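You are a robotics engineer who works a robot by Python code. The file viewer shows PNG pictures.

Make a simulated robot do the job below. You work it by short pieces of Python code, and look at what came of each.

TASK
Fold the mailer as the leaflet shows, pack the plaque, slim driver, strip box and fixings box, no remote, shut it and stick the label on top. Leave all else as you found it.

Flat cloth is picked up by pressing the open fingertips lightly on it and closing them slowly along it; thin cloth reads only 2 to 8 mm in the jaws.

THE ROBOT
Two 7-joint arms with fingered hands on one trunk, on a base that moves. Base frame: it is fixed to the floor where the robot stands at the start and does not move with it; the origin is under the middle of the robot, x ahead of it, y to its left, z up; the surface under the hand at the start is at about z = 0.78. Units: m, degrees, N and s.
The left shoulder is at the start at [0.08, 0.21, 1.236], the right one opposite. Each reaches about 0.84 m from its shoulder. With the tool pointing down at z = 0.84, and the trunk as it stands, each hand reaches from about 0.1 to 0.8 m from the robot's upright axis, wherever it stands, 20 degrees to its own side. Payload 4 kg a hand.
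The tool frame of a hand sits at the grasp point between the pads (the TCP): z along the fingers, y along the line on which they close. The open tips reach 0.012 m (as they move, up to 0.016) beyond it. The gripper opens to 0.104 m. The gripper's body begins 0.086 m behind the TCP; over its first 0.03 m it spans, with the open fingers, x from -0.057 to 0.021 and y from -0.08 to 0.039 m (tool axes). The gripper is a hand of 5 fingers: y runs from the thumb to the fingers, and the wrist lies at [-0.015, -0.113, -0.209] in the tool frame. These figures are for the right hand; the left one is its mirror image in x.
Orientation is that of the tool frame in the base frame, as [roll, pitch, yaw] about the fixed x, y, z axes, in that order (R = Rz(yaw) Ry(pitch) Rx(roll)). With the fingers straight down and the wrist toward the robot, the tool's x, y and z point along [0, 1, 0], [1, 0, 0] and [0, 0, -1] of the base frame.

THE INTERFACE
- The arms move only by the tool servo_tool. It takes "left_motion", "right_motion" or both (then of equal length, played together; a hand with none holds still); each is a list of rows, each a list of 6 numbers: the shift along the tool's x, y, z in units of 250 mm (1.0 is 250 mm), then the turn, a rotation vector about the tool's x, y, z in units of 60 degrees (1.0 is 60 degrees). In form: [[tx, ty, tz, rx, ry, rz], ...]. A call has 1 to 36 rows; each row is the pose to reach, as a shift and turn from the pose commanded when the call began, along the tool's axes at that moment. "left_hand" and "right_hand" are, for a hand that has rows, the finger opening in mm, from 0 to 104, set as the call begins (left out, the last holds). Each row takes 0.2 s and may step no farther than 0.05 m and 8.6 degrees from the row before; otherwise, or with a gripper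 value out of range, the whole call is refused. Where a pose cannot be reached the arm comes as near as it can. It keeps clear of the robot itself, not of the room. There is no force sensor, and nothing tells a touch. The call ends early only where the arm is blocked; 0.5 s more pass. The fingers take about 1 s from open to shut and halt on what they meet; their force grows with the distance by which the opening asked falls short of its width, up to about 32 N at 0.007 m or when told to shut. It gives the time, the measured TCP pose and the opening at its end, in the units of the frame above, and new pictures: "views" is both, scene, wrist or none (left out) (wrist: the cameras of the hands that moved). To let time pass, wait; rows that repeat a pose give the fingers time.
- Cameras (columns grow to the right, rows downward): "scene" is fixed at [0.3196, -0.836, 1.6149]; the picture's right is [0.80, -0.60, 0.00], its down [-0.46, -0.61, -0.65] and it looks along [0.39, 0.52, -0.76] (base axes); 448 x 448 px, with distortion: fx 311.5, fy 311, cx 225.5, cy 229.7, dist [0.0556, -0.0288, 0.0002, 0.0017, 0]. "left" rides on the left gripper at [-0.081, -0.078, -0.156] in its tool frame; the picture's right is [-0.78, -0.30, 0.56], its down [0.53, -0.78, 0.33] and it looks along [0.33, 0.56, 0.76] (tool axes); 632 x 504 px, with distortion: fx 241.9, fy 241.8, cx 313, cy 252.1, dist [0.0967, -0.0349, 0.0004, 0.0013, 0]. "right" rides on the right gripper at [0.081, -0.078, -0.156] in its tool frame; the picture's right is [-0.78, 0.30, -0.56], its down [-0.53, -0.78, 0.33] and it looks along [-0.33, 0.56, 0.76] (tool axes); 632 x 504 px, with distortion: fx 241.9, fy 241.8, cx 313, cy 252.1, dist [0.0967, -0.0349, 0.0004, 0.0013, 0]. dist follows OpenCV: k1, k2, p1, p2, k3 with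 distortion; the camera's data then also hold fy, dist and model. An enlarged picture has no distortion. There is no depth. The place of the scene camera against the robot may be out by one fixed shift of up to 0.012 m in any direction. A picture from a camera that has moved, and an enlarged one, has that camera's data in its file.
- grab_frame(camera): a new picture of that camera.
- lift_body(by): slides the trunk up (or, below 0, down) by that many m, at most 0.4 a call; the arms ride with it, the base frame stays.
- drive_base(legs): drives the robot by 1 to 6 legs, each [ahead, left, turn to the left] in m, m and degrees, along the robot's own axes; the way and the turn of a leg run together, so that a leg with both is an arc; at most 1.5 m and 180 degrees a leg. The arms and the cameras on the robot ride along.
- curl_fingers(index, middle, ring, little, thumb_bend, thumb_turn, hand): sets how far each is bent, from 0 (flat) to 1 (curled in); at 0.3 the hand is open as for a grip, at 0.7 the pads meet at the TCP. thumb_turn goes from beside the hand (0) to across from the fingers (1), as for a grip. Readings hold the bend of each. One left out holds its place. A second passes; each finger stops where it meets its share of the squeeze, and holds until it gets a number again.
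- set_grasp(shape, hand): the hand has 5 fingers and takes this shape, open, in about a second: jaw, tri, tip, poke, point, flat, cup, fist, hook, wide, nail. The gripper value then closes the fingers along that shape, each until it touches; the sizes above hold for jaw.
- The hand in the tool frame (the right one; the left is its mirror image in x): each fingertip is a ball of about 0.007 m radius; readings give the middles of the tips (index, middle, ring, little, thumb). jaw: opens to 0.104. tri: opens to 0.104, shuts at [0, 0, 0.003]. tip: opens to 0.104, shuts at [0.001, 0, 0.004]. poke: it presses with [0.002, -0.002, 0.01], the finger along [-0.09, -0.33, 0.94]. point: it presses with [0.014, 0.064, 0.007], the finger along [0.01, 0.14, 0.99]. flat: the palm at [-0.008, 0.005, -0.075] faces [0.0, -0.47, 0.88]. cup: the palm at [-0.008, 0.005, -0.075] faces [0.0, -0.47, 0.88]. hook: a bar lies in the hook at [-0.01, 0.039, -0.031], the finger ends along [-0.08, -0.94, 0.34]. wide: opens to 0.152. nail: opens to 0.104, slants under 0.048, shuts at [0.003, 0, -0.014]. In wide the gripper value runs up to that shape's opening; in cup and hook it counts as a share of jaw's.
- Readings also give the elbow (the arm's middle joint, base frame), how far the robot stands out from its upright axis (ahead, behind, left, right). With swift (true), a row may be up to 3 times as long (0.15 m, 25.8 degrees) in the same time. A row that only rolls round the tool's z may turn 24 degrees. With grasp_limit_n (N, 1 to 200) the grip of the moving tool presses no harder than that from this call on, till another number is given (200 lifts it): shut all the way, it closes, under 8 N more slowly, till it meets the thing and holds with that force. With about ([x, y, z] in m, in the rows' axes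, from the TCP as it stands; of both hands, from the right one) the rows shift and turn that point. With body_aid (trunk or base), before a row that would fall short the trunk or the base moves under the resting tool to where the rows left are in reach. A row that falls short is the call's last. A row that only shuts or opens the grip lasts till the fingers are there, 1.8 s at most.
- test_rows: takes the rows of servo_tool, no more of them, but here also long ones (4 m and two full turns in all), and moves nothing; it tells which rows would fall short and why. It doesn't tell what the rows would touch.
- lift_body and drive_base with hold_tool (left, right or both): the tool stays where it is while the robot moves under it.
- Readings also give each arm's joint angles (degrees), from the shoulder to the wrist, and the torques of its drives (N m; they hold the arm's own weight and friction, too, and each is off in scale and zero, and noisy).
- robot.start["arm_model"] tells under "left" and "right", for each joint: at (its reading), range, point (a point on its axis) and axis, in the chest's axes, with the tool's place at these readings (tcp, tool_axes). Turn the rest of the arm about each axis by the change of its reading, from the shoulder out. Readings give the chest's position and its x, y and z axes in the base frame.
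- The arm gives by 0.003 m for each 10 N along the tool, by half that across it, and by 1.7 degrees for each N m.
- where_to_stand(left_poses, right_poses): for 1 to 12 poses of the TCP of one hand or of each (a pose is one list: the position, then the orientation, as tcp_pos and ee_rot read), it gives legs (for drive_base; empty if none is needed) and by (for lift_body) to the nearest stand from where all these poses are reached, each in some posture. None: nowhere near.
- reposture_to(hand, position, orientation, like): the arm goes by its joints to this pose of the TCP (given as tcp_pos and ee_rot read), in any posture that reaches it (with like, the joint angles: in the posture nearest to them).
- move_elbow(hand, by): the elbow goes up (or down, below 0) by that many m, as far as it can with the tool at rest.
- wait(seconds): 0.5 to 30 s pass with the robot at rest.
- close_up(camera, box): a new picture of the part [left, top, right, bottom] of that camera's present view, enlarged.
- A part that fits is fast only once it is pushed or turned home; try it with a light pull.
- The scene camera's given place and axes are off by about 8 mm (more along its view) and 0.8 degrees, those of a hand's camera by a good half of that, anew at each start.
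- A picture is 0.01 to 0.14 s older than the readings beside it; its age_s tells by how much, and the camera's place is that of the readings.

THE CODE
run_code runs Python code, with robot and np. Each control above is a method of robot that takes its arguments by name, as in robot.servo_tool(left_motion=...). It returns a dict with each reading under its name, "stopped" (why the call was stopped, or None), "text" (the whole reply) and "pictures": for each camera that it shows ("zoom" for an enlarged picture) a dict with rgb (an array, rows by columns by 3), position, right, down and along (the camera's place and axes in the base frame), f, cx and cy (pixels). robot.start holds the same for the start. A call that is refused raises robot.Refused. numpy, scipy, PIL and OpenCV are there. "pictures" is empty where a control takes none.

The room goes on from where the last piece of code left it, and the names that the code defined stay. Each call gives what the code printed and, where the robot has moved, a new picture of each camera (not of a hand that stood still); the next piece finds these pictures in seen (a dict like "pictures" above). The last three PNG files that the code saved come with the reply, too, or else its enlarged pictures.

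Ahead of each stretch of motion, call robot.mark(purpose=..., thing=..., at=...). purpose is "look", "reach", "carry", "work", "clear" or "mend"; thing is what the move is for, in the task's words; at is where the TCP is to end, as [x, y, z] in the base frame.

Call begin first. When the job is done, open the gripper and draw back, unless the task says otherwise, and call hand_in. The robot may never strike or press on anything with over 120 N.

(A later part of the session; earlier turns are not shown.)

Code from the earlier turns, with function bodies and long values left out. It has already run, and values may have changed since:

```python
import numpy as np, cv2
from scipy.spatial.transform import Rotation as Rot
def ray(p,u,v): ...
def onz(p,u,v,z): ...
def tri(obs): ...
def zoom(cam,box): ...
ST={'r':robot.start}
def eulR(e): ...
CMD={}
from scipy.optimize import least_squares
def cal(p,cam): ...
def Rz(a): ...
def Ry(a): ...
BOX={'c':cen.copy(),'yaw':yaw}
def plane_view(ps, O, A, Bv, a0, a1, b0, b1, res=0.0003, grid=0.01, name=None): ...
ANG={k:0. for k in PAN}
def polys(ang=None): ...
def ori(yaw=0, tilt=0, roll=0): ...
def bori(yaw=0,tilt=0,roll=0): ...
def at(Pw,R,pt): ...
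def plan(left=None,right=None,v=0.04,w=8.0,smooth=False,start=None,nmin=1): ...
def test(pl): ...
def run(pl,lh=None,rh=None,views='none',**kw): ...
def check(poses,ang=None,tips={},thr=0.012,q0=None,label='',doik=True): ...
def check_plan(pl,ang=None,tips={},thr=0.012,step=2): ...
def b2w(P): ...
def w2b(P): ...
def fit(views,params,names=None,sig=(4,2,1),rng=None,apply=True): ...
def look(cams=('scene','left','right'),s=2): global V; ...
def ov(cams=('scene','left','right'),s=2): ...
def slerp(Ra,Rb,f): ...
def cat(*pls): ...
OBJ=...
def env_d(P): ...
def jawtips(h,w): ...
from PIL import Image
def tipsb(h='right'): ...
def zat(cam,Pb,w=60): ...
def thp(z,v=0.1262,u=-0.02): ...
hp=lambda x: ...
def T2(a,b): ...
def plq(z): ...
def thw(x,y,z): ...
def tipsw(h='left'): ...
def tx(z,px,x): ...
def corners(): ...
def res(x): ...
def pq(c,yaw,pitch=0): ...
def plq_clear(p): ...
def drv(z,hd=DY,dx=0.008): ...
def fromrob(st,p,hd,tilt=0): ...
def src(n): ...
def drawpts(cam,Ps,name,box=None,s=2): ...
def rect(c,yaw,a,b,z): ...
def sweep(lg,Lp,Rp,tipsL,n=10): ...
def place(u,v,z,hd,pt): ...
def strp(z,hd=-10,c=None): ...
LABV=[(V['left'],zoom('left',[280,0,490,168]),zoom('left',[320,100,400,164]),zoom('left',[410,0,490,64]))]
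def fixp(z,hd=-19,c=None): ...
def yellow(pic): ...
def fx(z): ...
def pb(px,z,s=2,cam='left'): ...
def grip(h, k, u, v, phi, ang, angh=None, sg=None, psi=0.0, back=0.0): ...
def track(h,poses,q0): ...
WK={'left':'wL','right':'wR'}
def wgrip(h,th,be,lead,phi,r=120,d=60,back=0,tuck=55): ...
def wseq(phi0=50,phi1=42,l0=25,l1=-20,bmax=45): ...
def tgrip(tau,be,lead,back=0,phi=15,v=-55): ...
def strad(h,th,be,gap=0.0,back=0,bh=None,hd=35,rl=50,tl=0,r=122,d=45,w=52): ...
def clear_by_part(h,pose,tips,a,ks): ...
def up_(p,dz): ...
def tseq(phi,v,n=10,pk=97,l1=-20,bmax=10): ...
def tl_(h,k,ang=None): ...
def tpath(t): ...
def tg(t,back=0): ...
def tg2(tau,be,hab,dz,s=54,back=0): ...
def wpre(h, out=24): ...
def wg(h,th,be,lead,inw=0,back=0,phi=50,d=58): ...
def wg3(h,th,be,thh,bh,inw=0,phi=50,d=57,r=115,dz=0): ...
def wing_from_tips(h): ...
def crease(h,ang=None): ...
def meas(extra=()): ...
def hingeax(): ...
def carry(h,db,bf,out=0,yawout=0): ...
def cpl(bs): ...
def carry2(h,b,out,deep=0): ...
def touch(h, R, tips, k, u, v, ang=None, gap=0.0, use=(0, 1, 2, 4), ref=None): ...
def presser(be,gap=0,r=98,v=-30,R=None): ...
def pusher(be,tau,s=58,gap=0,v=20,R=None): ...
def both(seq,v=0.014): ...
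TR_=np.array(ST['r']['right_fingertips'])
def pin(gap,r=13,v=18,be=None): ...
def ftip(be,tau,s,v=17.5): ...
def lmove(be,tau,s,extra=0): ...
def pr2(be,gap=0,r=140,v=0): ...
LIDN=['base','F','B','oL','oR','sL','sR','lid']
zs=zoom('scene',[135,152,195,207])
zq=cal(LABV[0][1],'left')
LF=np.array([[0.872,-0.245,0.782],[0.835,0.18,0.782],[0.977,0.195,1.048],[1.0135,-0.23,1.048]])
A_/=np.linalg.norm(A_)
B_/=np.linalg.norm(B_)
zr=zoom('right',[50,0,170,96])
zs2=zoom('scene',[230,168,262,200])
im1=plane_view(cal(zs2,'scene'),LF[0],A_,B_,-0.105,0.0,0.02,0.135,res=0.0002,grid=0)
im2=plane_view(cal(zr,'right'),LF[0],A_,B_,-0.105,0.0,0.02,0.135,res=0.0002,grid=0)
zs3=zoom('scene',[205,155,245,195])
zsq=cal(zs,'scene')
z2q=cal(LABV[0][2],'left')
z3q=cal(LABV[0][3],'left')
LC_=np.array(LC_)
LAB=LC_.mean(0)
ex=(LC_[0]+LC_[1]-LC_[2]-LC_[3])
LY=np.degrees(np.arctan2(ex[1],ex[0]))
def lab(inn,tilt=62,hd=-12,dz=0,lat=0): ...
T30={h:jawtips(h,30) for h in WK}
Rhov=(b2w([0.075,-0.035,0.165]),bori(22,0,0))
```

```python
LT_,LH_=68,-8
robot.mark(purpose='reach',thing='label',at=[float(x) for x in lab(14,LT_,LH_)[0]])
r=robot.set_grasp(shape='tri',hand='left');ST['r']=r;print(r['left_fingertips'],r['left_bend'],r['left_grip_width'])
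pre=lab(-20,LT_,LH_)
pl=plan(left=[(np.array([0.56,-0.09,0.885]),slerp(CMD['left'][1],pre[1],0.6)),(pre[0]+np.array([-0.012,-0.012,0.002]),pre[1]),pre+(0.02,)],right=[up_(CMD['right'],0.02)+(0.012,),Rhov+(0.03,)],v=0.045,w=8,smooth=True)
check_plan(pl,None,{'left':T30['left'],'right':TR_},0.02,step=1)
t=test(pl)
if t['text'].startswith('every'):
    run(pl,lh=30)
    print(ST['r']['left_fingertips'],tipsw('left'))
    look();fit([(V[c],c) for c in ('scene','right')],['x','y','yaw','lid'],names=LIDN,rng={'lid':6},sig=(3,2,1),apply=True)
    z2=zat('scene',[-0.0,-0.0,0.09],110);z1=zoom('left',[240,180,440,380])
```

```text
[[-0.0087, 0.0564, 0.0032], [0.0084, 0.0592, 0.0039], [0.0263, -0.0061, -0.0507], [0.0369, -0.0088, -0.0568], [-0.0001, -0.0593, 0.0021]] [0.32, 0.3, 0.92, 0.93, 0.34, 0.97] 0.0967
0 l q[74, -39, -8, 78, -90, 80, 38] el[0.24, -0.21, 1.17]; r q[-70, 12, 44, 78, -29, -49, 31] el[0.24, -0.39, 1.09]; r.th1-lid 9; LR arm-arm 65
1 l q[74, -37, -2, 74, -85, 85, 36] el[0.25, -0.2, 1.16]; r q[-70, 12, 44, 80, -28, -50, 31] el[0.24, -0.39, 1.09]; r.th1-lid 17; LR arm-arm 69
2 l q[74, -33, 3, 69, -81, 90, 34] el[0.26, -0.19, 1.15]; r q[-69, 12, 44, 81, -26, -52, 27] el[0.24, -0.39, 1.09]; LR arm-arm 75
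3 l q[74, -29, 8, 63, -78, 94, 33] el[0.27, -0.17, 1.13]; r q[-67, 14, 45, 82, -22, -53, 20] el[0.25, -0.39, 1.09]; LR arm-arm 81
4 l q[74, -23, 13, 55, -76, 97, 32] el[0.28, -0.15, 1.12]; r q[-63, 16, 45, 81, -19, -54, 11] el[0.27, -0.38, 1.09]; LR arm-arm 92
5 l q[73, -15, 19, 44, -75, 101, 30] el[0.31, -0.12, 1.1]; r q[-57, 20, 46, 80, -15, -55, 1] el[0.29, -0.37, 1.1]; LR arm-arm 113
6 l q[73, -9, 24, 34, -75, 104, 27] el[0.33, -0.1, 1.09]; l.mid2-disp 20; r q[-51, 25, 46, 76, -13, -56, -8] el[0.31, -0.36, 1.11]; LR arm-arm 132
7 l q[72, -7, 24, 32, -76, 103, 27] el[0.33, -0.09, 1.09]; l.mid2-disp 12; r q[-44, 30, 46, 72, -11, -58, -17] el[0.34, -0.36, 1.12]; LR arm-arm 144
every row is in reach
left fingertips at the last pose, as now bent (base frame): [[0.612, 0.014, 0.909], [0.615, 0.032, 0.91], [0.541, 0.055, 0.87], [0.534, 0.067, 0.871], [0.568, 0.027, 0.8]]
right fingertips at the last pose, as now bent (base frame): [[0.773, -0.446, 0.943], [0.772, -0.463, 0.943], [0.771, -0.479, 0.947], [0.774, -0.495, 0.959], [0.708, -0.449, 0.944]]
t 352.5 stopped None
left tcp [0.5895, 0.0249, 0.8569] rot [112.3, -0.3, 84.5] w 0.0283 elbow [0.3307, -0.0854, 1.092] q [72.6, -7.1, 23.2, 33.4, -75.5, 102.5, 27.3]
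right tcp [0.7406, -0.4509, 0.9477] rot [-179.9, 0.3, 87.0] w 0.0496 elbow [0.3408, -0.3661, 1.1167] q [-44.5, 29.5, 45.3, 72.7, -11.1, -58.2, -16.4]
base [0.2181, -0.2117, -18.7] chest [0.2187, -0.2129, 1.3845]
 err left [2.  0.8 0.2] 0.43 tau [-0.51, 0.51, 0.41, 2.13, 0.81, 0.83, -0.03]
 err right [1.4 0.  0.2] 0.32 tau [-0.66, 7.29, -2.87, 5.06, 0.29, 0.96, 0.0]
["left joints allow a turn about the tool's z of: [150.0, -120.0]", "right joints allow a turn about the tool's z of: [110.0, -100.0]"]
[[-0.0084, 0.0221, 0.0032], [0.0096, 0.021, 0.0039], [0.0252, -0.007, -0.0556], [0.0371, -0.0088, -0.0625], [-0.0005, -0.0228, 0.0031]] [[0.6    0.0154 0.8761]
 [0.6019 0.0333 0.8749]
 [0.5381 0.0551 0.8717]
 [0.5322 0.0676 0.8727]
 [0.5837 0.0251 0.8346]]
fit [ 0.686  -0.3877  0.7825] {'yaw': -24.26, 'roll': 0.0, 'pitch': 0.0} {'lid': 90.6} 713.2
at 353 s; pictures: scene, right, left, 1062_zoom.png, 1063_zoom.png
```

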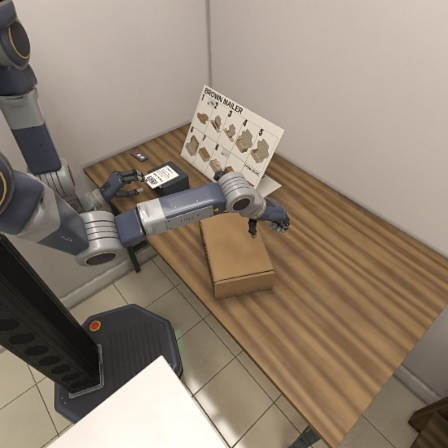

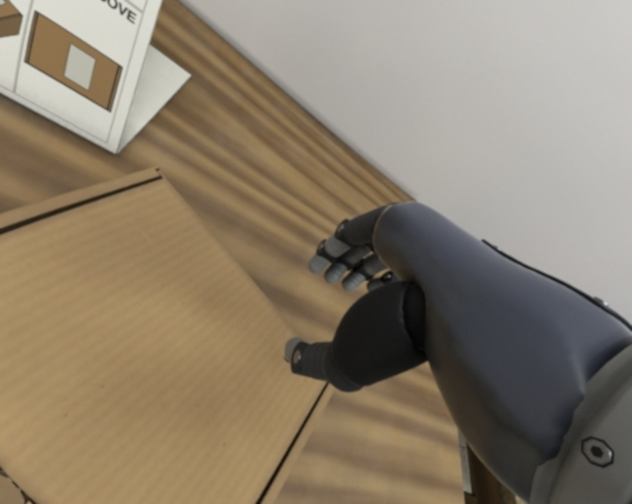

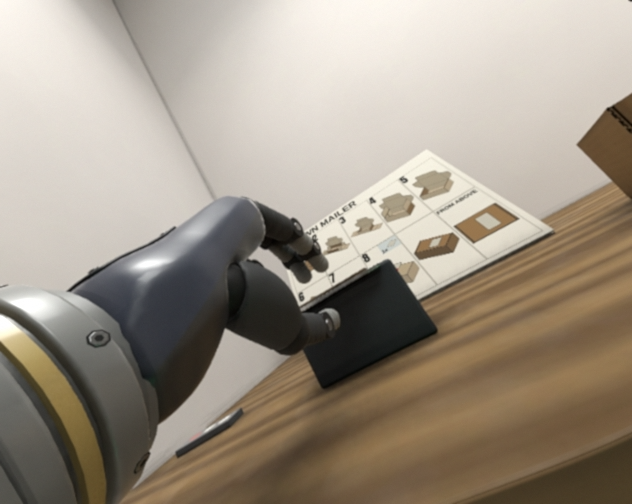

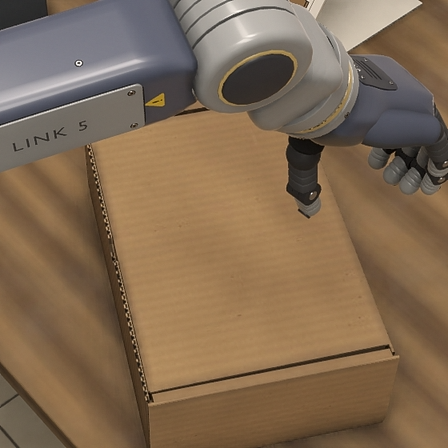

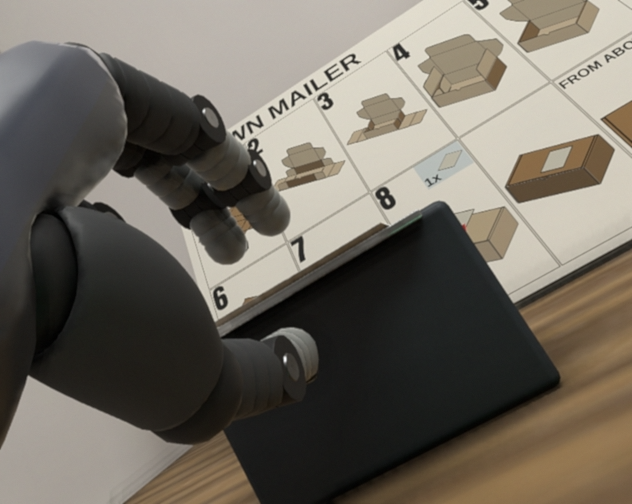

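```python
G_=lab(13,LT_,LH_,0,1)
run(plan(left=[G_],v=0.015));print(tipsw('left'))
tw=tipsw('left')
if abs((tw[:2,2].mean()+tw[4,2])/2-0.8553)<0.0025:
    run({'left':[G_]},lh=0,grasp_limit_n=12)
print(ST['r']['left_fingertips'],tipsw('left'))
z1=zoom('left',[240,200,420,360]);z2=zoom('scene',[125,147,195,212])
```

```text
t 353.7 stopped None
left tcp [0.6219, 0.0258, 0.857] rot [112.3, -0.3, 84.3] w 0.0283 elbow [0.3335, -0.0837, 1.0881] q [70.9, -5.7, 15.3, 32.9, -67.7, 96.9, 26.4]
right tcp [0.7404, -0.4508, 0.9477] rot [-179.9, 0.4, 87.0] w 0.0496 elbow [0.3393, -0.3676, 1.1184] q [-44.6, 29.5, 45.3, 72.7, -11.1, -58.2, -16.4]
base [0.2181, -0.2117, -18.7] chest [0.2186, -0.2128, 1.3845]
 err left [ 1.4 -0.7  0.3] 0.44 tau [-0.12, -0.04, 0.34, 2.48, 0.78, 0.84, -0.01]
["left joints allow a turn about the tool's z of: [170.0, -130.0]"]
[[0.6323 0.0162 0.8762]
 [0.6346 0.0336 0.8753]
 [0.5706 0.0562 0.8718]
 [0.5647 0.0687 0.8728]
 [0.6161 0.026  0.8347]]
t 355.2 stopped None
left tcp [0.6218, 0.0266, 0.8569] rot [112.2, -0.3, 84.3] w 0.0001 elbow [0.3323, -0.0814, 1.0885] q [70.9, -5.8, 15.3, 32.9, -67.7, 97.1, 26.4]
right tcp [0.7403, -0.4508, 0.9476] rot [-179.9, 0.4, 87.0] w 0.0496 elbow [0.341, -0.3681, 1.1169] q [-44.5, 29.5, 45.3, 72.6, -11.1, -58.2, -16.4]
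base [0.218, -0.2117, -18.6] chest [0.2183, -0.2128, 1.3845]
 err left [1.3 0.1 0.2] 0.38 tau [-0.59, 0.91, 0.26, 2.08, 0.66, 0.55, -0.03]
["left joints allow a turn about the tool's z of: [170.0, -130.0]"]
[[-0.0089, 0.0058, 0.0043], [0.0095, 0.0059, 0.0033], [0.0246, -0.0065, -0.0569], [0.0363, -0.0081, -0.063], [-0.0003, -0.0076, 0.0028]] [[0.6271 0.0171 0.8606]
 [0.628  0.0355 0.8612]
 [0.5694 0.0565 0.8725]
 [0.5643 0.0687 0.8734]
 [0.6215 0.0264 0.8488]]
at 355 s; pictures: scene, left, 1067_zoom.png, 1068_zoom.png
```

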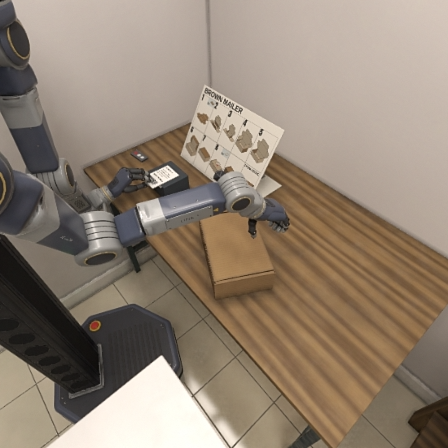

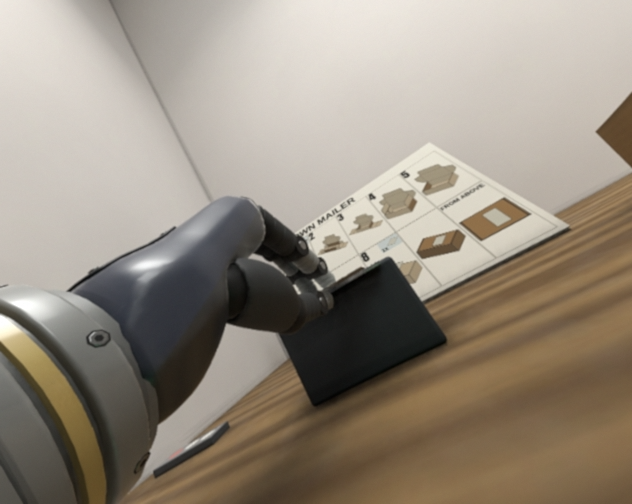

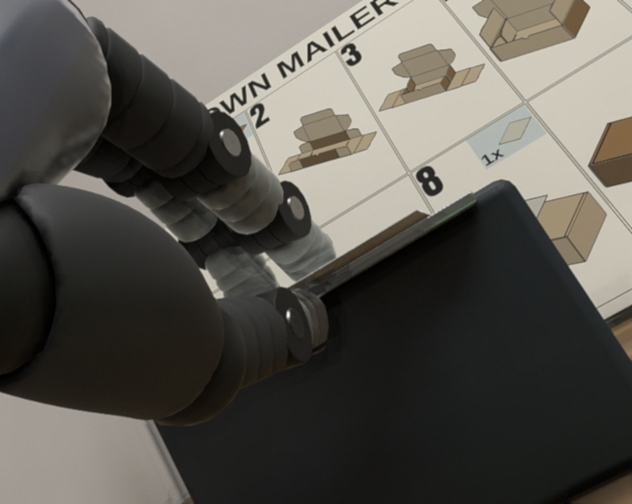

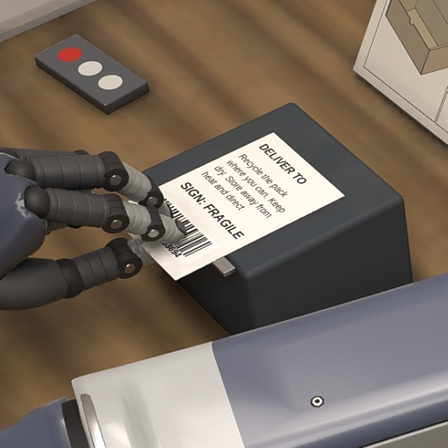

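```python
robot.mark(purpose='carry',thing='label',at=[float(x) for x in b2w([-0.043,-0.02,0.122])])
pl=plan(left=[lab(8,70,LH_,10,1)+(0.007,),lab(-4,74,LH_,35,0)+(0.015,),lab(-16,76,LH_-2,65,-8)+(0.02,)],smooth=True)
t=test(pl)
if t['text'].startswith('every'):
    run(pl)
    print(ST['r']['left_fingertips'],tipsw('left'))
    look();z1=zoom('left',[240,180,440,360]);z2=zoom('scene',[115,135,195,212])
```

```text
every row is in reach
left fingertips at the last pose, as now bent (base frame): [[0.598, 0.008, 0.925], [0.599, 0.026, 0.926], [0.54, 0.05, 0.928], [0.535, 0.062, 0.929], [0.594, 0.017, 0.913]]
t 357.0 stopped None
left tcp [0.5933, 0.0171, 0.9219] rot [104.2, 0.2, 82.5] w 0.0001 elbow [0.3163, -0.116, 1.0988] q [74.9, -13.8, 13.8, 47.8, -64.4, 104.3, 35.6]
right tcp [0.7403, -0.4509, 0.9476] rot [-179.9, 0.4, 87.0] w 0.0496 elbow [0.341, -0.3681, 1.1169] q [-44.5, 29.5, 45.3, 72.6, -11.1, -58.2, -16.4]
base [0.2181, -0.2117, -18.7] chest [0.2184, -0.2129, 1.3845]
 err left [1.6 0.7 0.7] 0.29 tau [-0.22, -0.16, 0.66, 2.89, 1.08, 0.75, -0.06]
["left joints allow a turn about the tool's z of: [150.0, -110.0]"]
[[-0.0079, 0.0047, 0.0037], [0.0087, 0.006, 0.0026], [0.0254, -0.0056, -0.066], [0.037, -0.0057, -0.07], [-0.0002, -0.0054, 0.0024]] [[0.597  0.0087 0.9256]
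 [0.5984 0.0252 0.927 ]
 [0.5318 0.0509 0.9326]
 [0.5295 0.0629 0.9334]
 [0.5943 0.0168 0.9161]]
at 357 s; pictures: scene, left, 1075_zoom.png, 1076_zoom.png
```

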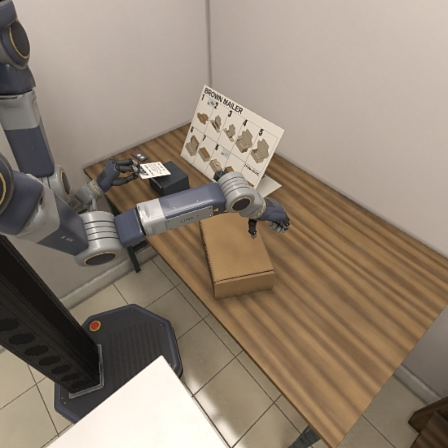

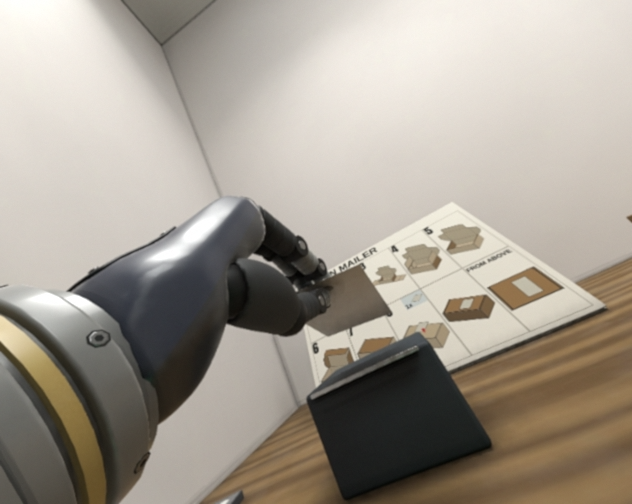

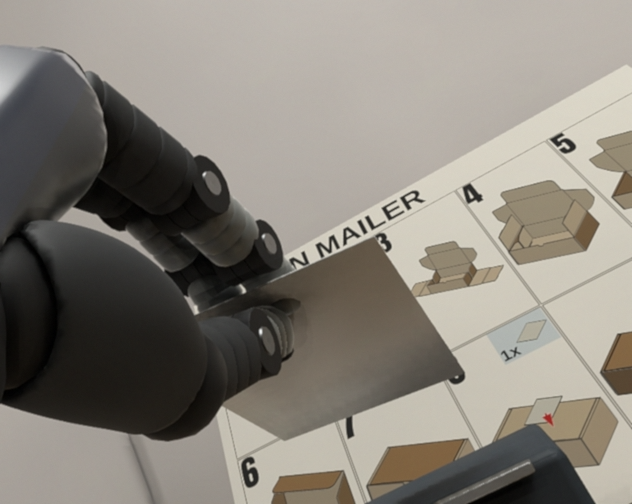

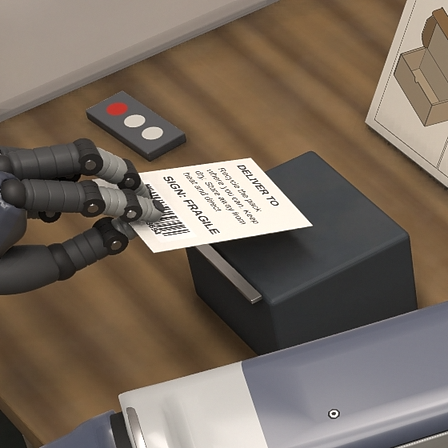

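```python
LOC={'FR':(-57.3,-38.15),'BR':(57.3,-38.15),'BL':(57.3,38.15),'FL':(-57.3,38.15)}
def labfit(obs,P0,R0):
    def f(x):
        R=R0@Rot.from_rotvec(x[3:]).as_matrix();o=[]
        for q,k,px in obs:
            X=P0+x[:3]+R@np.array([*LOC[k],0])/1e3;o+=list(np.cross(ray(q,*px),X-q['position'])*1000)
        return np.array(o)
    s=least_squares(f,np.zeros(6));print('res',np.linalg.norm(s.fun.reshape(-1,3),axis=1).round(2))
    return P0+s.x[:3],R0@Rot.from_rotvec(s.x[3:]).as_matrix()
a,b=cal(z1,'left'),cal(z2,'scene')
PL_,RL_=labfit([(a,'FR',(376,236)),(a,'BR',(463,373)),(a,'BL',(284,440)),(b,'BL',(251,158)),(b,'BR',(313,226)),(b,'FR',(154,252))],np.array([0.635,0.017,0.905]),Ry(18))
pm=(np.array(ST['r']['left_tcp_pos']),eulR(ST['r']['left_ee_rot']))
LREL=(pm[1].T@(PL_-pm[0]),pm[1].T@RL_);print(PL_.round(4),Rot.from_matrix(RL_).as_euler('xyz',degrees=True).round(1),LREL[0].round(4),LREL[1].round(2))
print('tips in label frame',((tipsw('left')-PL_)@RL_*1000).round(1))
TLb=np.array(ST['r']['left_fingertips'])
def lidz(u): return (88.3+1.5-(86.5-u)*np.tan(np.radians(ANG['lid']-90)))/1e3
def lplace(al,gap,du=0,dv=0,dyaw=0):
    R=Rz(BOX['yaw']+dyaw)@Ry(al);E=b2w([(57.3+du)/1e3,(-19.8+dv)/1e3,lidz(57)+gap/1e3]);C=E-R@np.array([0.0573,0,0])
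    Rh=R@LREL[1].T;return (C-Rh@LREL[0],Rh)
for al in (16,19,22,25):
    p=lplace(al,0);o=clear_by_part('left',p,TLb,None,['lid','F']);print(al,[(k,round(v,1)) for k,v in sorted(o.items(),key=lambda x:x[1])[:3]],(w2b(p[0])*1000).round(),Rot.from_matrix(p[1]).as_euler('xyz',degrees=True).round())
```

```text
res [0.24 0.54 0.21 0.21 0.28 0.19]
[0.636  0.0183 0.907 ] [ 6.3 18.7  2.9] [ 0.0068 -0.0041  0.0446] [[ 0.17  0.98 -0.05]
 [-0.08  0.07  0.99]
 [ 0.98 -0.17  0.09]]
tips in label frame [[ -43.3   -7.     5.8]
 [ -41.7    9.5    6. ]
 [-105.3   36.6  -12.7]
 [-107.1   48.7  -13.8]
 [ -42.5    0.1   -4.8]]
16 [((np.str_('th0'), 'F'), np.float64(1.6)), ((np.str_('th1'), 'F'), np.float64(2.6)), ((np.str_('th0'), 'lid'), np.float64(2.6))] [-41. -19. 118.] [101.   6.  57.]
19 [((np.str_('th0'), 'F'), np.float64(9.0)), ((np.str_('th0'), 'lid'), np.float64(9.4)), ((np.str_('th1'), 'F'), np.float64(10.0))] [-40. -19. 123.] [104.   6.  57.]
22 [((np.str_('th0'), 'lid'), np.float64(16.5)), ((np.str_('th0'), 'F'), np.float64(16.6)), ((np.str_('th1'), 'lid'), np.float64(17.5))] [-38. -19. 128.] [106.   7.  58.]
25 [((np.str_('th0'), 'lid'), np.float64(23.8)), ((np.str_('th0'), 'F'), np.float64(24.1)), ((np.str_('th1'), 'lid'), np.float64(24.8))] [-36. -19. 133.] [109.   7.  58.]
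at 357 s; pictures: none, as the robot has not moved
```

```python
AL_=22
Pa=lplace(AL_,28,du=-10,dv=150);Pb=lplace(AL_,22,du=-3,dv=30);Pc_=lplace(AL_,6)
pl=plan(left=[(np.array([0.592,-0.08,0.938]),slerp(CMD['left'][1],Pa[1],0.45)),Pa,Pb,Pc_+(0.018,)],v=0.04,smooth=True)
check_plan(pl,None,{'left':TLb,'right':TR_},0.02,step=2)
for p_ in pl['left']:
    C=np.array([p_[0]+p_[1]@(LREL[0]+LREL[1]@np.array([*LOC[k],0])/1e3) for k in LOC]);print(round(C[:,2].min(),3),round(env_d(C)['dispb'].min(),3),end=' | ')
t=test(pl)
if t['text'].startswith('every'):
    robot.mark(purpose='carry',thing='label',at=[float(x) for x in lplace(AL_,0)[0]])
    run(pl)
    look();fit([(V[c],c) for c in V],['x','y','yaw','lid'],names=LIDN,sig=(2,1),apply=True)
    pm=(np.array(ST['r']['left_tcp_pos']),eulR(ST['r']['left_ee_rot']))
    C=np.array([pm[0]+pm[1]@(LREL[0]+LREL[1]@np.array([*LOC[k],0])/1e3) for k in LOC]);print((w2b(C)*1000).round(1))
    TGT_=b2w([[(LOC[k][0])/1e3,(LOC[k][1]-19.8)/1e3,lidz(LOC[k][0])] for k in LOC])
    drawpts('right',[(C,(0,255,0)),(TGT_,(255,0,0)),(polys()['lid'],(0,255,255))],'r.png');drawpts('left',[(C,(0,255,0)),(TGT_,(255,0,0)),(polys()['lid'],(0,255,255))],'l.png')
    z2=zat('scene',[0,-0.02,0.09],90);Image.fromarray(z2['rgb']).save('a.png')
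```

```text
0 l q[74, -19, 9, 53, -64, 102, 37] el[0.3, -0.14, 1.11]; r q[-44, 30, 45, 72, -11, -58, -17] el[0.34, -0.37, 1.12]; LR arm-arm 98
2 l q[73, -25, 1, 59, -65, 99, 37] el[0.28, -0.16, 1.12]; r q[-44, 30, 45, 72, -11, -58, -17] el[0.34, -0.37, 1.12]; LR arm-arm 82
4 l q[77, -25, -16, 59, -64, 90, 34] el[0.28, -0.16, 1.12]; r q[-44, 30, 45, 72, -11, -58, -17] el[0.34, -0.37, 1.12]; LR arm-arm 79
6 l q[85, -21, -39, 53, -59, 80, 30] el[0.3, -0.15, 1.11]; r q[-44, 30, 45, 72, -11, -58, -17] el[0.34, -0.37, 1.12]; LR arm-arm 88
8 l q[89, -24, -50, 49, -57, 77, 23] el[0.3, -0.16, 1.12]; r q[-44, 30, 45, 72, -11, -58, -17] el[0.34, -0.37, 1.12]; LR arm-arm 74
10 l q[91, -29, -53, 41, -57, 79, 12] el[0.3, -0.18, 1.13]; r q[-44, 30, 45, 72, -11, -58, -17] el[0.34, -0.37, 1.12]; LR arm-arm 52
12 l q[99, -28, -61, 29, -56, 82, 5] el[0.32, -0.19, 1.13]; r q[-44, 30, 45, 72, -11, -58, -17] el[0.34, -0.37, 1.12]; LR arm-arm 46
0.892 0.046 | 0.898 0.051 | 0.9 0.067 | 0.9 0.096 | 0.9 0.125 | 0.9 0.148 | 0.9 0.175 | 0.9 0.205 | 0.899 0.24 | 0.897 0.275 | 0.894 0.3 | 0.888 0.315 | 0.878 0.324 | every row is in reach
left fingertips at the last pose, as now bent (base frame): [[0.645, -0.397, 0.92], [0.654, -0.383, 0.92], [0.605, -0.331, 0.928], [0.608, -0.319, 0.927], [0.645, -0.389, 0.91]]
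t 360.0 stopped None
left tcp [0.6457, -0.3903, 0.9159] rot [106.4, 6.6, 57.9] w 0.0001 elbow [0.3195, -0.1889, 1.1259] q [99.6, -28.2, -61.3, 28.9, -56.0, 82.5, 4.3]
right tcp [0.7403, -0.452, 0.9475] rot [-179.9, 0.3, 86.9] w 0.0496 elbow [0.3399, -0.366, 1.1161] q [-44.6, 29.4, 45.3, 72.8, -11.1, -58.2, -16.4]
base [0.2181, -0.2117, -18.7] chest [0.2199, -0.2139, 1.386]
 err left [ 1.8 -0.9 -0.8] 0.25 tau [0.04, -7.76, -0.5, 1.66, -0.04, 0.82, 0.06]
["left joints allow a turn about the tool's z of: [150.0, -50.0]"]
fit [ 0.6855 -0.3873  0.7825] {'yaw': -24.33, 'roll': 0.0, 'pitch': 0.0} {'lid': 91.3} 1041.8
[[-46.1 -58.3 137.6]
 [ 60.2 -57.8  94.9]
 [ 59.8  18.5  94.8]
 [-46.5  18.  137.5]]
at 360 s; pictures: scene, left, r.png, l.png, a.png
```

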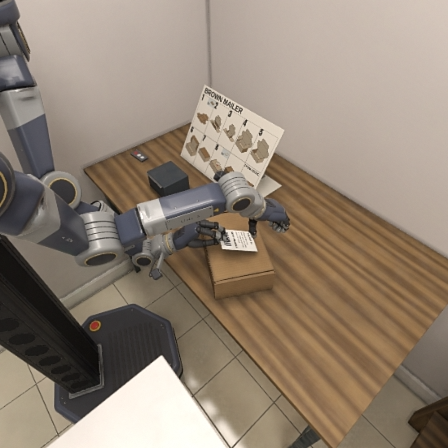

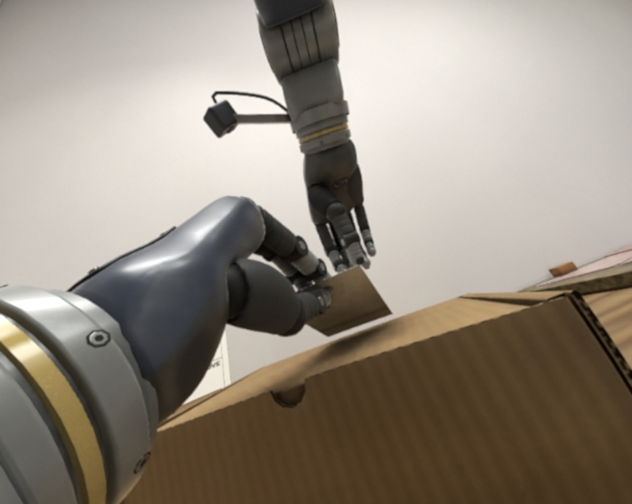

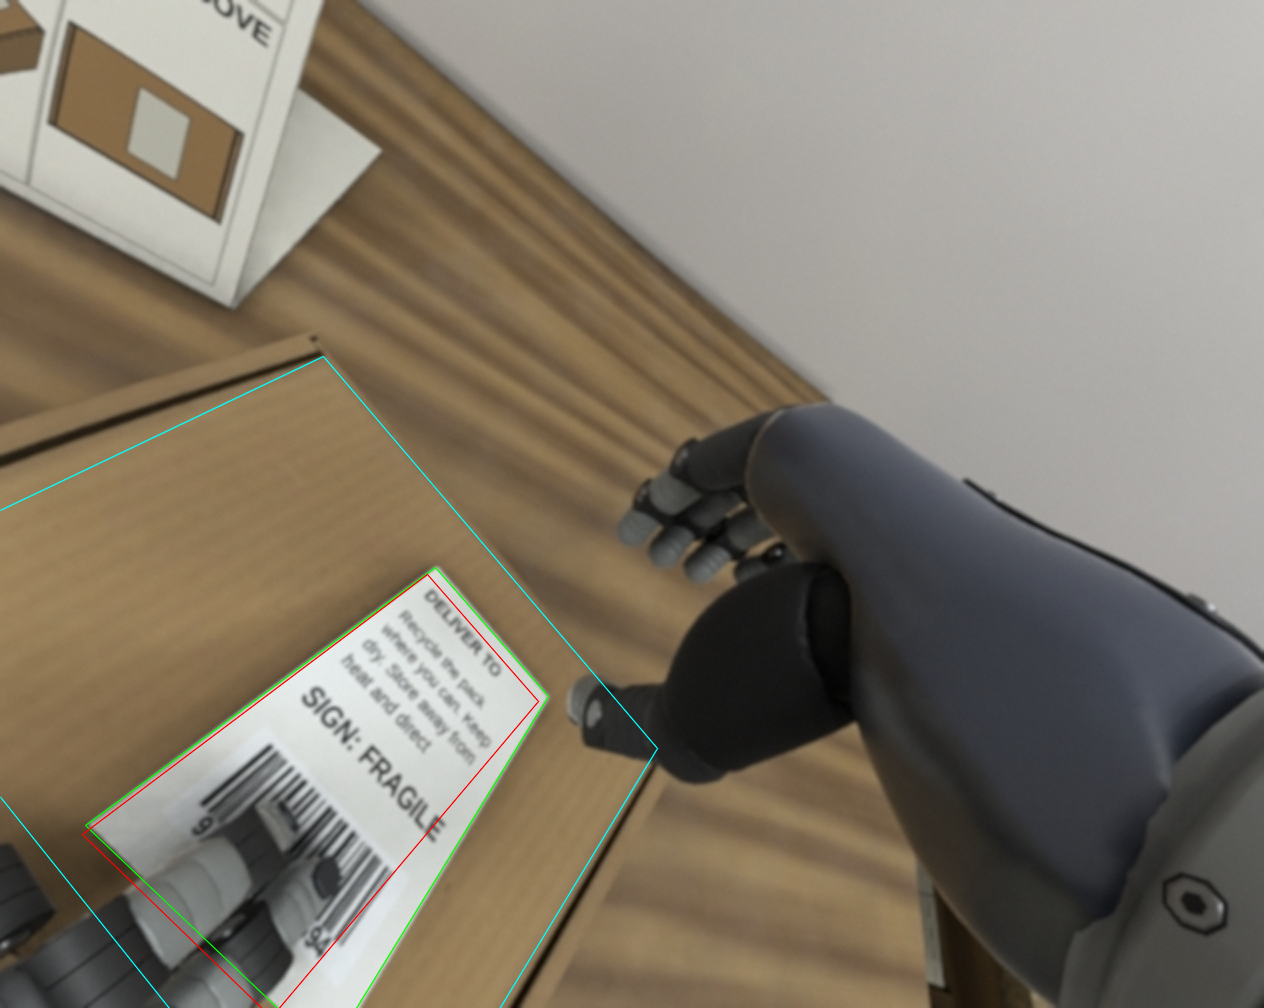

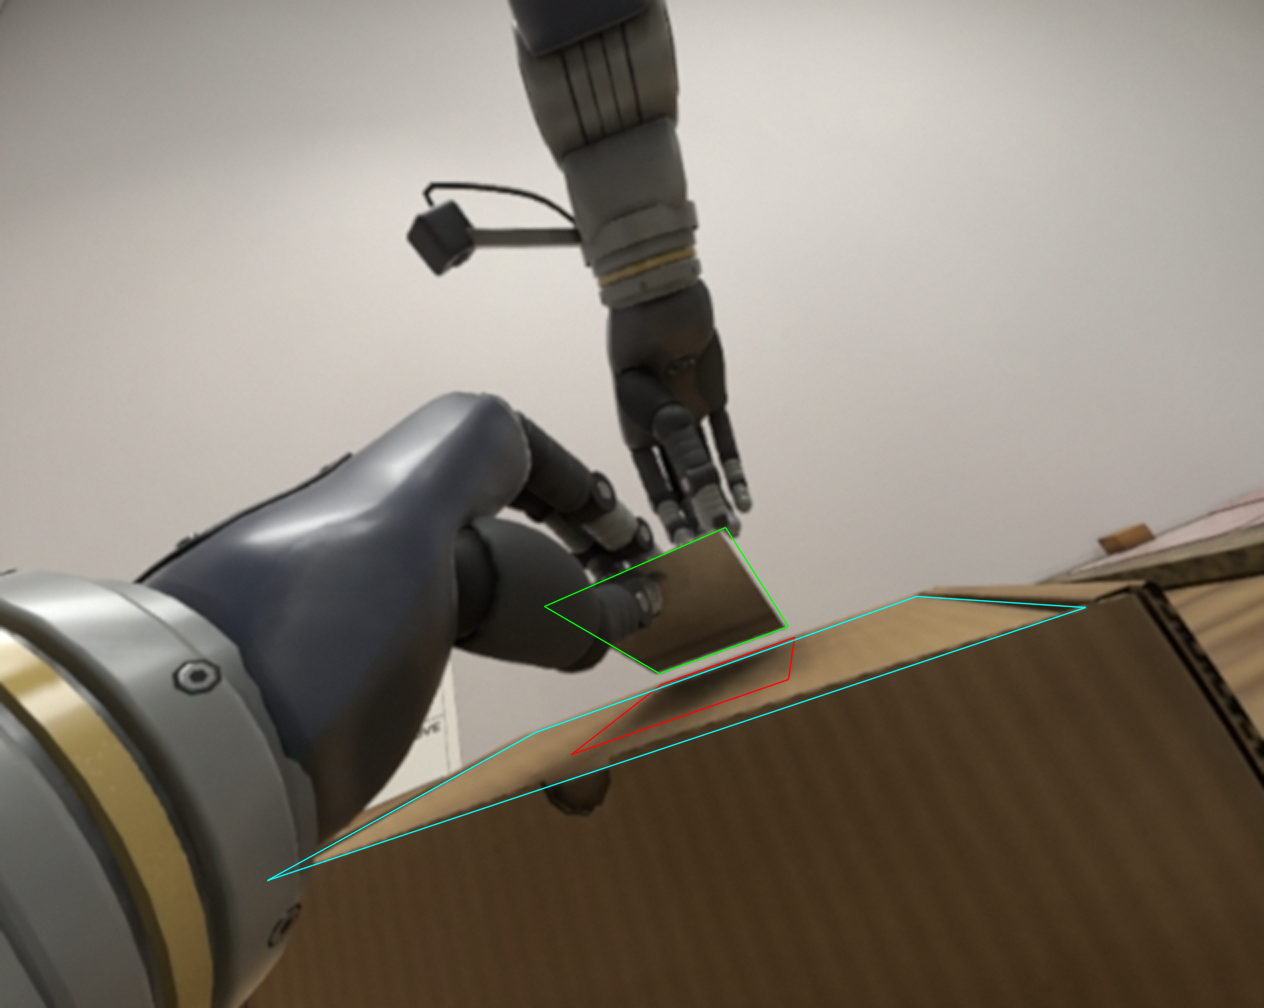

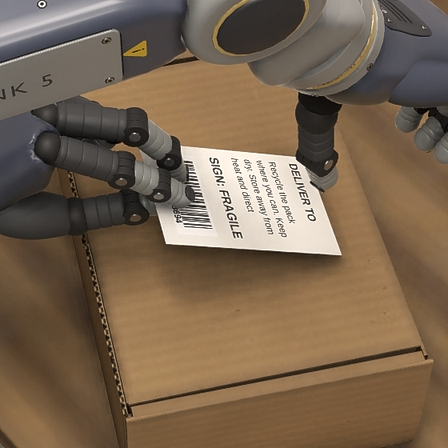

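```python
import inspect
print(CMD['left'], CMD['right'])
print(TR_)
look()
ov()
```

```text
(array([ 0.6439, -0.3894,  0.9167]), array([[ 0.5309,  0.2984,  0.7932],
       [ 0.8397, -0.0596, -0.5397],
       [-0.1138,  0.9526, -0.2822]])) (array([ 0.7392, -0.4509,  0.9475]), array([[ 0.0523,  0.9986,  0.    ],
       [ 0.9986, -0.0523, -0.    ],
       [-0.    ,  0.    , -1.    ]]))
[[ 0.0064  0.031   0.0041]
 [-0.0112  0.0328  0.0046]
 [-0.0281  0.0322 -0.0002]
 [-0.0434  0.0351 -0.0115]
 [ 0.0004 -0.0338  0.0034]]
at 360 s; pictures: s.png, l.png, r.png
```

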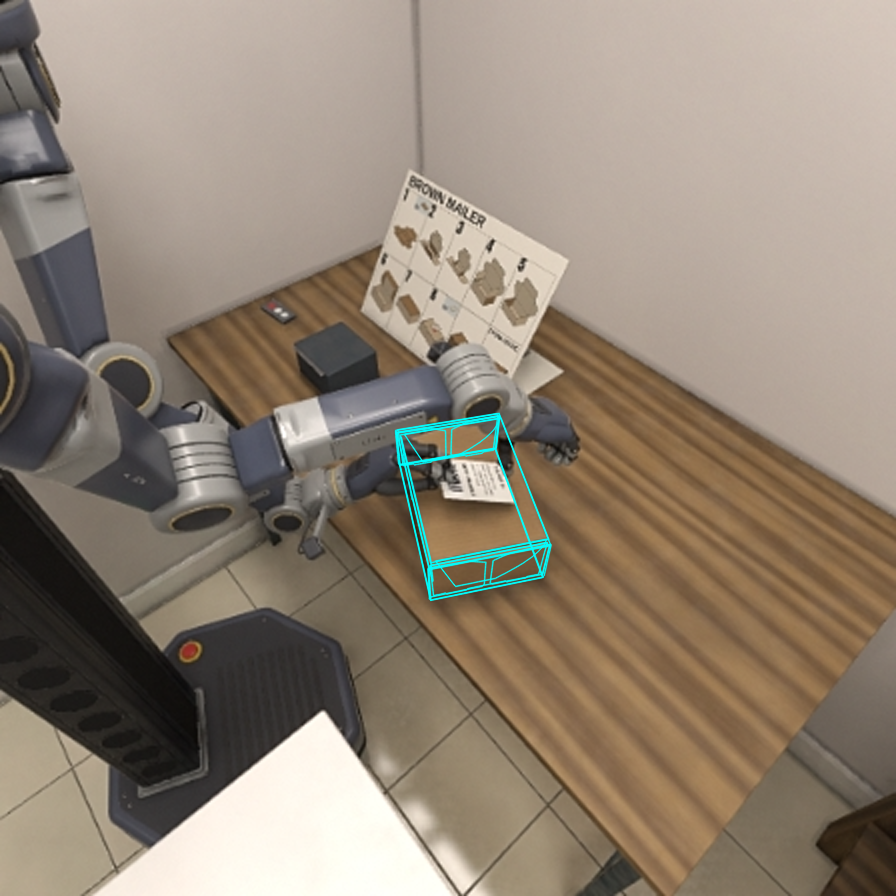

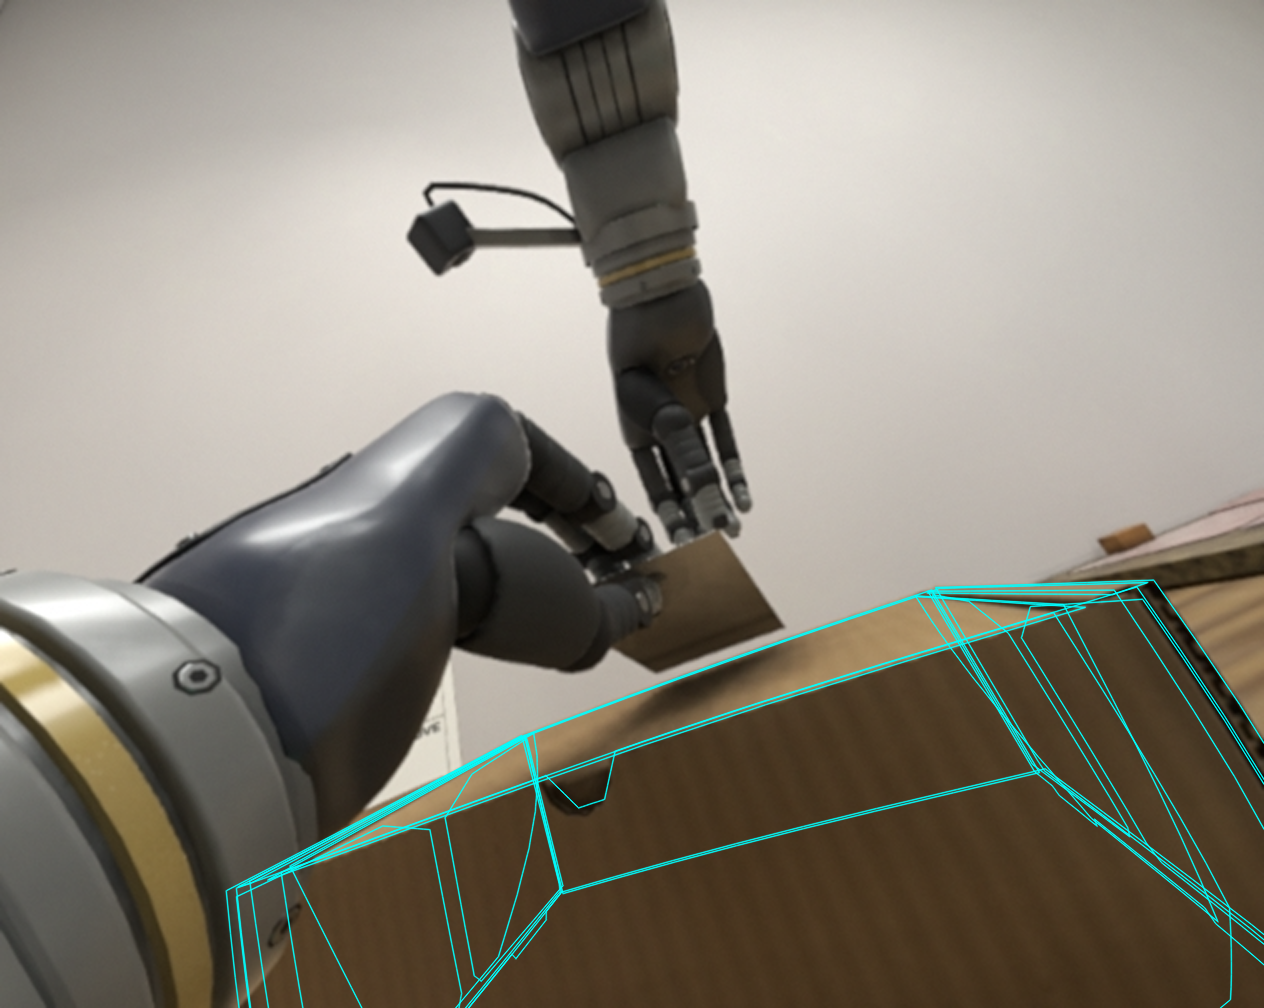

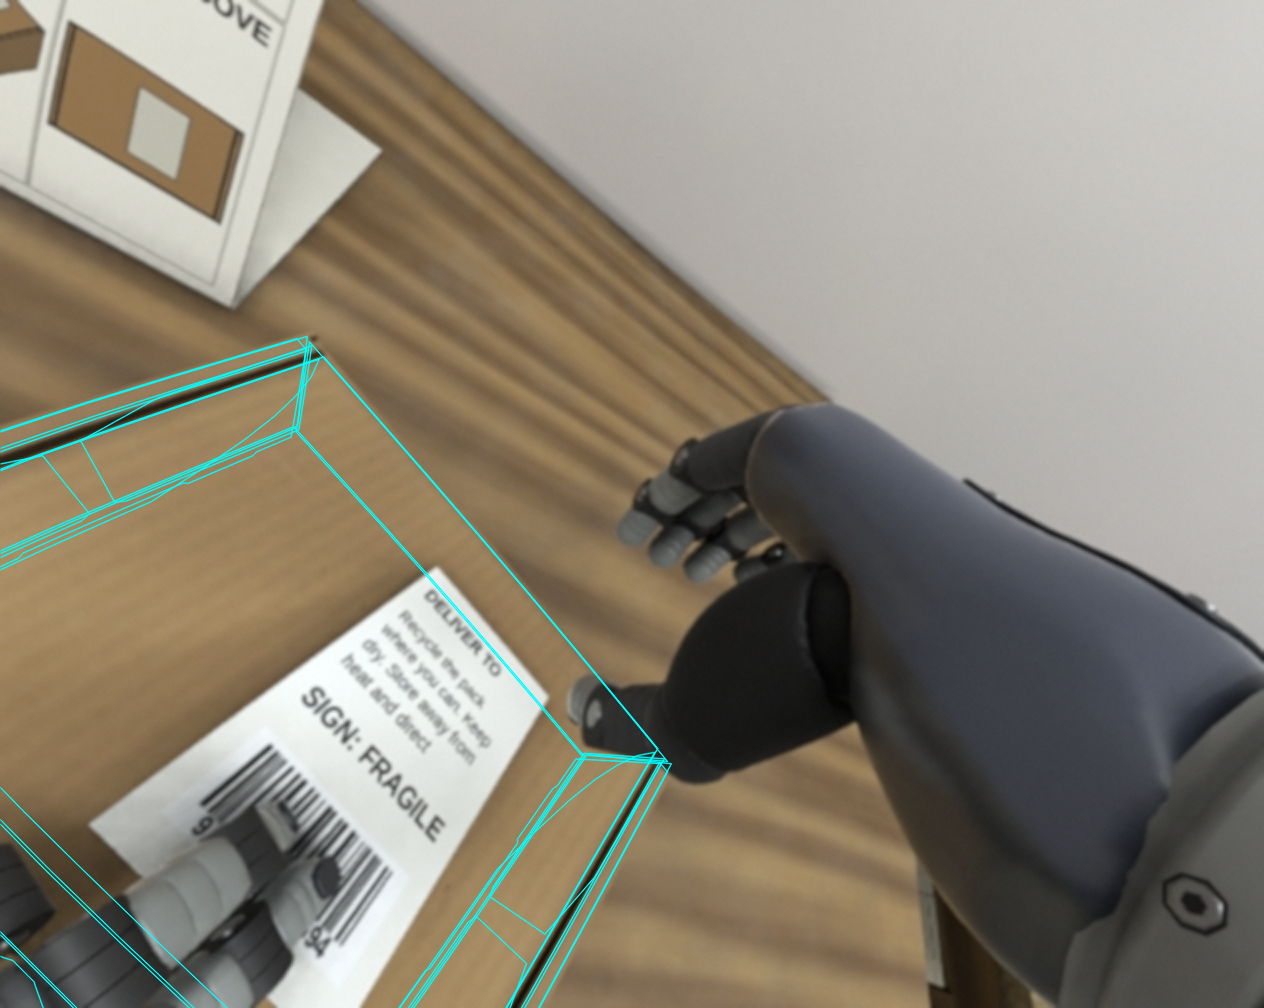

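```python
Rv=CMD['right'][1]
def pin(u,v,gap,R=None): return touch('right',Rv if R is None else R,TR_,'lid',174.8+86.5-u,v,None,gap,use=(4,))
def tb(p,tips): return np.array([w2b(p[0]+p[1]@np.array(t)) for t in tips])*1000
print(tb(pin(48,-20,0),TR_).round(1), lidz(48))
print(tb(pin(48,20,0),TR_).round(1))
print(tipsb('left').round(1)); print(tipsb('right').round(1))
print(w2b(CMD['left'][0])*1000, w2b(lplace(22,6)[0])*1000, w2b(lplace(22,0.5,du=-2)[0])*1000)
print(ST['r']['text'])
```

```text
[[107.7   9.2  92.8]
 [115.8  -6.6  92.3]
 [121.4 -22.5  97.1]
 [129.6 -35.7 108.4]
 [ 49.5 -20.   93.5]] 0.0889461917522133
[[107.7  49.2  92.8]
 [115.8  33.4  92.3]
 [121.4  17.5  97.1]
 [129.6   4.3 108.4]
 [ 49.5  20.   93.5]]
[[-31.2 -27.1 137.7]
 [-29.6 -10.5 137.4]
 [-94.7  15.8 145.2]
 [-98.   28.2 143.3]
 [-34.4 -20.1 127.6]]
[[103.2 -19.2 160.8]
 [111.2 -34.9 160.4]
 [116.8 -50.9 165.3]
 [125.  -64.  176.7]
 [ 45.1 -48.2 161.6]]
[-37.0224 -18.998  134.2145] [-37.6607 -18.7916 133.8792] [-39.6607 -18.7916 128.3792]
time: 360.0
left_tcp_pos: [0.6457, -0.3903, 0.9159]
left_ee_rot: [106.4, 6.6, 57.9]
left_grip_width: 0.0001
left_shape: tri
left_bend: [0.7, 0.71, 1.0, 1.0, 0.7, 1.0]
left_fingertips: [[-0.0079, 0.0047, 0.0037], [0.0087, 0.006, 0.0026], [0.025, -0.0038, -0.0654], [0.037, -0.0057, -0.07], [-0.0002, -0.0054, 0.0024]]
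left_joint angles: [99.6, -28.2, -61.3, 28.9, -56.0, 82.5, 4.3]
left_joint torques: [0.04, -7.76, -0.5, 1.66, -0.04, 0.82, 0.06]
left_elbow: [0.3195, -0.1889, 1.1259]
right_tcp_pos: [0.7403, -0.452, 0.9475]
right_ee_rot: [-179.9, 0.3, 86.9]
right_grip_width: 0.0496
right_shape: jaw
right_bend: [0.51, 0.51, 0.51, 0.5, 0.52, 1.0]
right_fingertips: [[0.0064, 0.031, 0.0041], [-0.0112, 0.0328, 0.0046], [-0.0281, 0.0322, -0.0002], [-0.0434, 0.0351, -0.0115], [0.0004, -0.0336, 0.0035]]
right_joint angles: [-44.6, 29.4, 45.3, 72.8, -11.1, -58.2, -16.4]
right_joint torques: [0.23, 8.09, -3.06, 4.81, 0.21, 0.96, -0.03]
right_elbow: [0.3399, -0.366, 1.1161]
left joints allow a turn about the tool's z of: [150.0, -50.0]
trunk travel left (down, up): [-0.761, 0.079]
robot x, y, heading: [0.2181, -0.2117, -18.7]
stands out: [0.641, 0.27, 0.289, 0.302]
chest position: [0.2199, -0.2139, 1.386]
chest axes: [[0.948, -0.3181, -0.0022], [0.3181, 0.948, 0.0003], [0.002, -0.0009, 1.0]]
at 360 s; pictures: none, as the robot has not moved
```

```python
Lp=lplace(22,0.3,du=-2)
Rp=pin(48,-20,3.5)
pl=plan(left=[Lp],right=[pin(48,-21,16),(Rp[0],Rp[1],0.005)],v=0.022)
# let the label land first
n=len(pl['left']); k=3
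pl['left']=[ (CMD['left'][0]+(Lp[0]-CMD['left'][0])*min(1,(i+1)/k), Lp[1]) for i in range(n)]
print(n); r=test(pl)
print([tb(p,TR_)[4].round(1) for p in pl['right']])
```

```text
6
every row is in reach
left fingertips at the last pose, as now bent (base frame): [[0.643, -0.396, 0.914], [0.652, -0.381, 0.914], [0.604, -0.331, 0.922], [0.606, -0.318, 0.921], [0.643, -0.388, 0.904]]
right fingertips at the last pose, as now bent (base frame): [[0.79, -0.424, 0.878], [0.789, -0.441, 0.878], [0.788, -0.457, 0.882], [0.79, -0.473, 0.894], [0.725, -0.426, 0.879]]
[array([ 45.4, -39.1, 144.8]), array([ 47.3, -30.5, 128. ]), array([ 49.3, -21.8, 111.1]), array([ 49.5, -20.7, 105.6]), array([ 49.5, -20.3, 101.3]), array([ 49.5, -20. ,  97. ])]
at 360 s; pictures: scene
```

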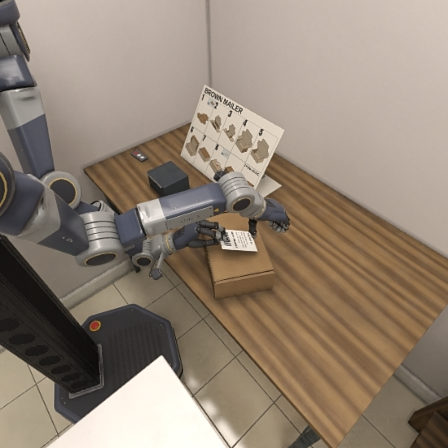

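```python
robot.mark(purpose='carry',thing='label',at=[float(x) for x in Lp[0]])
r=run(pl)
print(tipsb('right')[4].round(1), tipsb('left').round(1))
look()
TG=np.array(TGT_)
drawpts('right',[(p,(255,0,0)) for p in TG],'r.png')
zat('left',(0.03,-0.02,0.10),0.2) if False else None
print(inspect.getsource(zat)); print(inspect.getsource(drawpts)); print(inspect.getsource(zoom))
```

```text
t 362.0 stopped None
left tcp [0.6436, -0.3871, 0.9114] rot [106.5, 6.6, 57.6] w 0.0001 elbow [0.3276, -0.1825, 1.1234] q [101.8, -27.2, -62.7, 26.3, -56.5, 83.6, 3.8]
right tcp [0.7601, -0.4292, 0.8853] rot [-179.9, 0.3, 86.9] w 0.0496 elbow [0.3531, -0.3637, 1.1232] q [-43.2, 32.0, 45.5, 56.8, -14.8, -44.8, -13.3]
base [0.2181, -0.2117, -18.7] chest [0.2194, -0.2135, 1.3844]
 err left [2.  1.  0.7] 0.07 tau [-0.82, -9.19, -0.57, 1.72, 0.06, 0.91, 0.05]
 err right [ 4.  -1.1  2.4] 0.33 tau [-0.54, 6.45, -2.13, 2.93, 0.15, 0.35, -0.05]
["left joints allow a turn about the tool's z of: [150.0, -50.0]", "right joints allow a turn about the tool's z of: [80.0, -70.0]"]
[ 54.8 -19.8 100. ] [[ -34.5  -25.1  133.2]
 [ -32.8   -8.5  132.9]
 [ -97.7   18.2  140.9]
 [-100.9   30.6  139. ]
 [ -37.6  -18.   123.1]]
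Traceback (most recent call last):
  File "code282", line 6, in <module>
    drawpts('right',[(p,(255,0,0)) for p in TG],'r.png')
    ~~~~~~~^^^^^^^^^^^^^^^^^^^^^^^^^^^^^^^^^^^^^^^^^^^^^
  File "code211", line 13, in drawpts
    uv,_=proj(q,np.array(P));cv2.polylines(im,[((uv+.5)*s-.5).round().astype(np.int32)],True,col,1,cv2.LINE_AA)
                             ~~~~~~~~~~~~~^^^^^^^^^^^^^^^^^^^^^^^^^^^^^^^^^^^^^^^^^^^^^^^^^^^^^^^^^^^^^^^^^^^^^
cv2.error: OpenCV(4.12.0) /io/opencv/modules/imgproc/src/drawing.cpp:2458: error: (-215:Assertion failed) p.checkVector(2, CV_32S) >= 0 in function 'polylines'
at 362 s; pictures: scene, right, left
```

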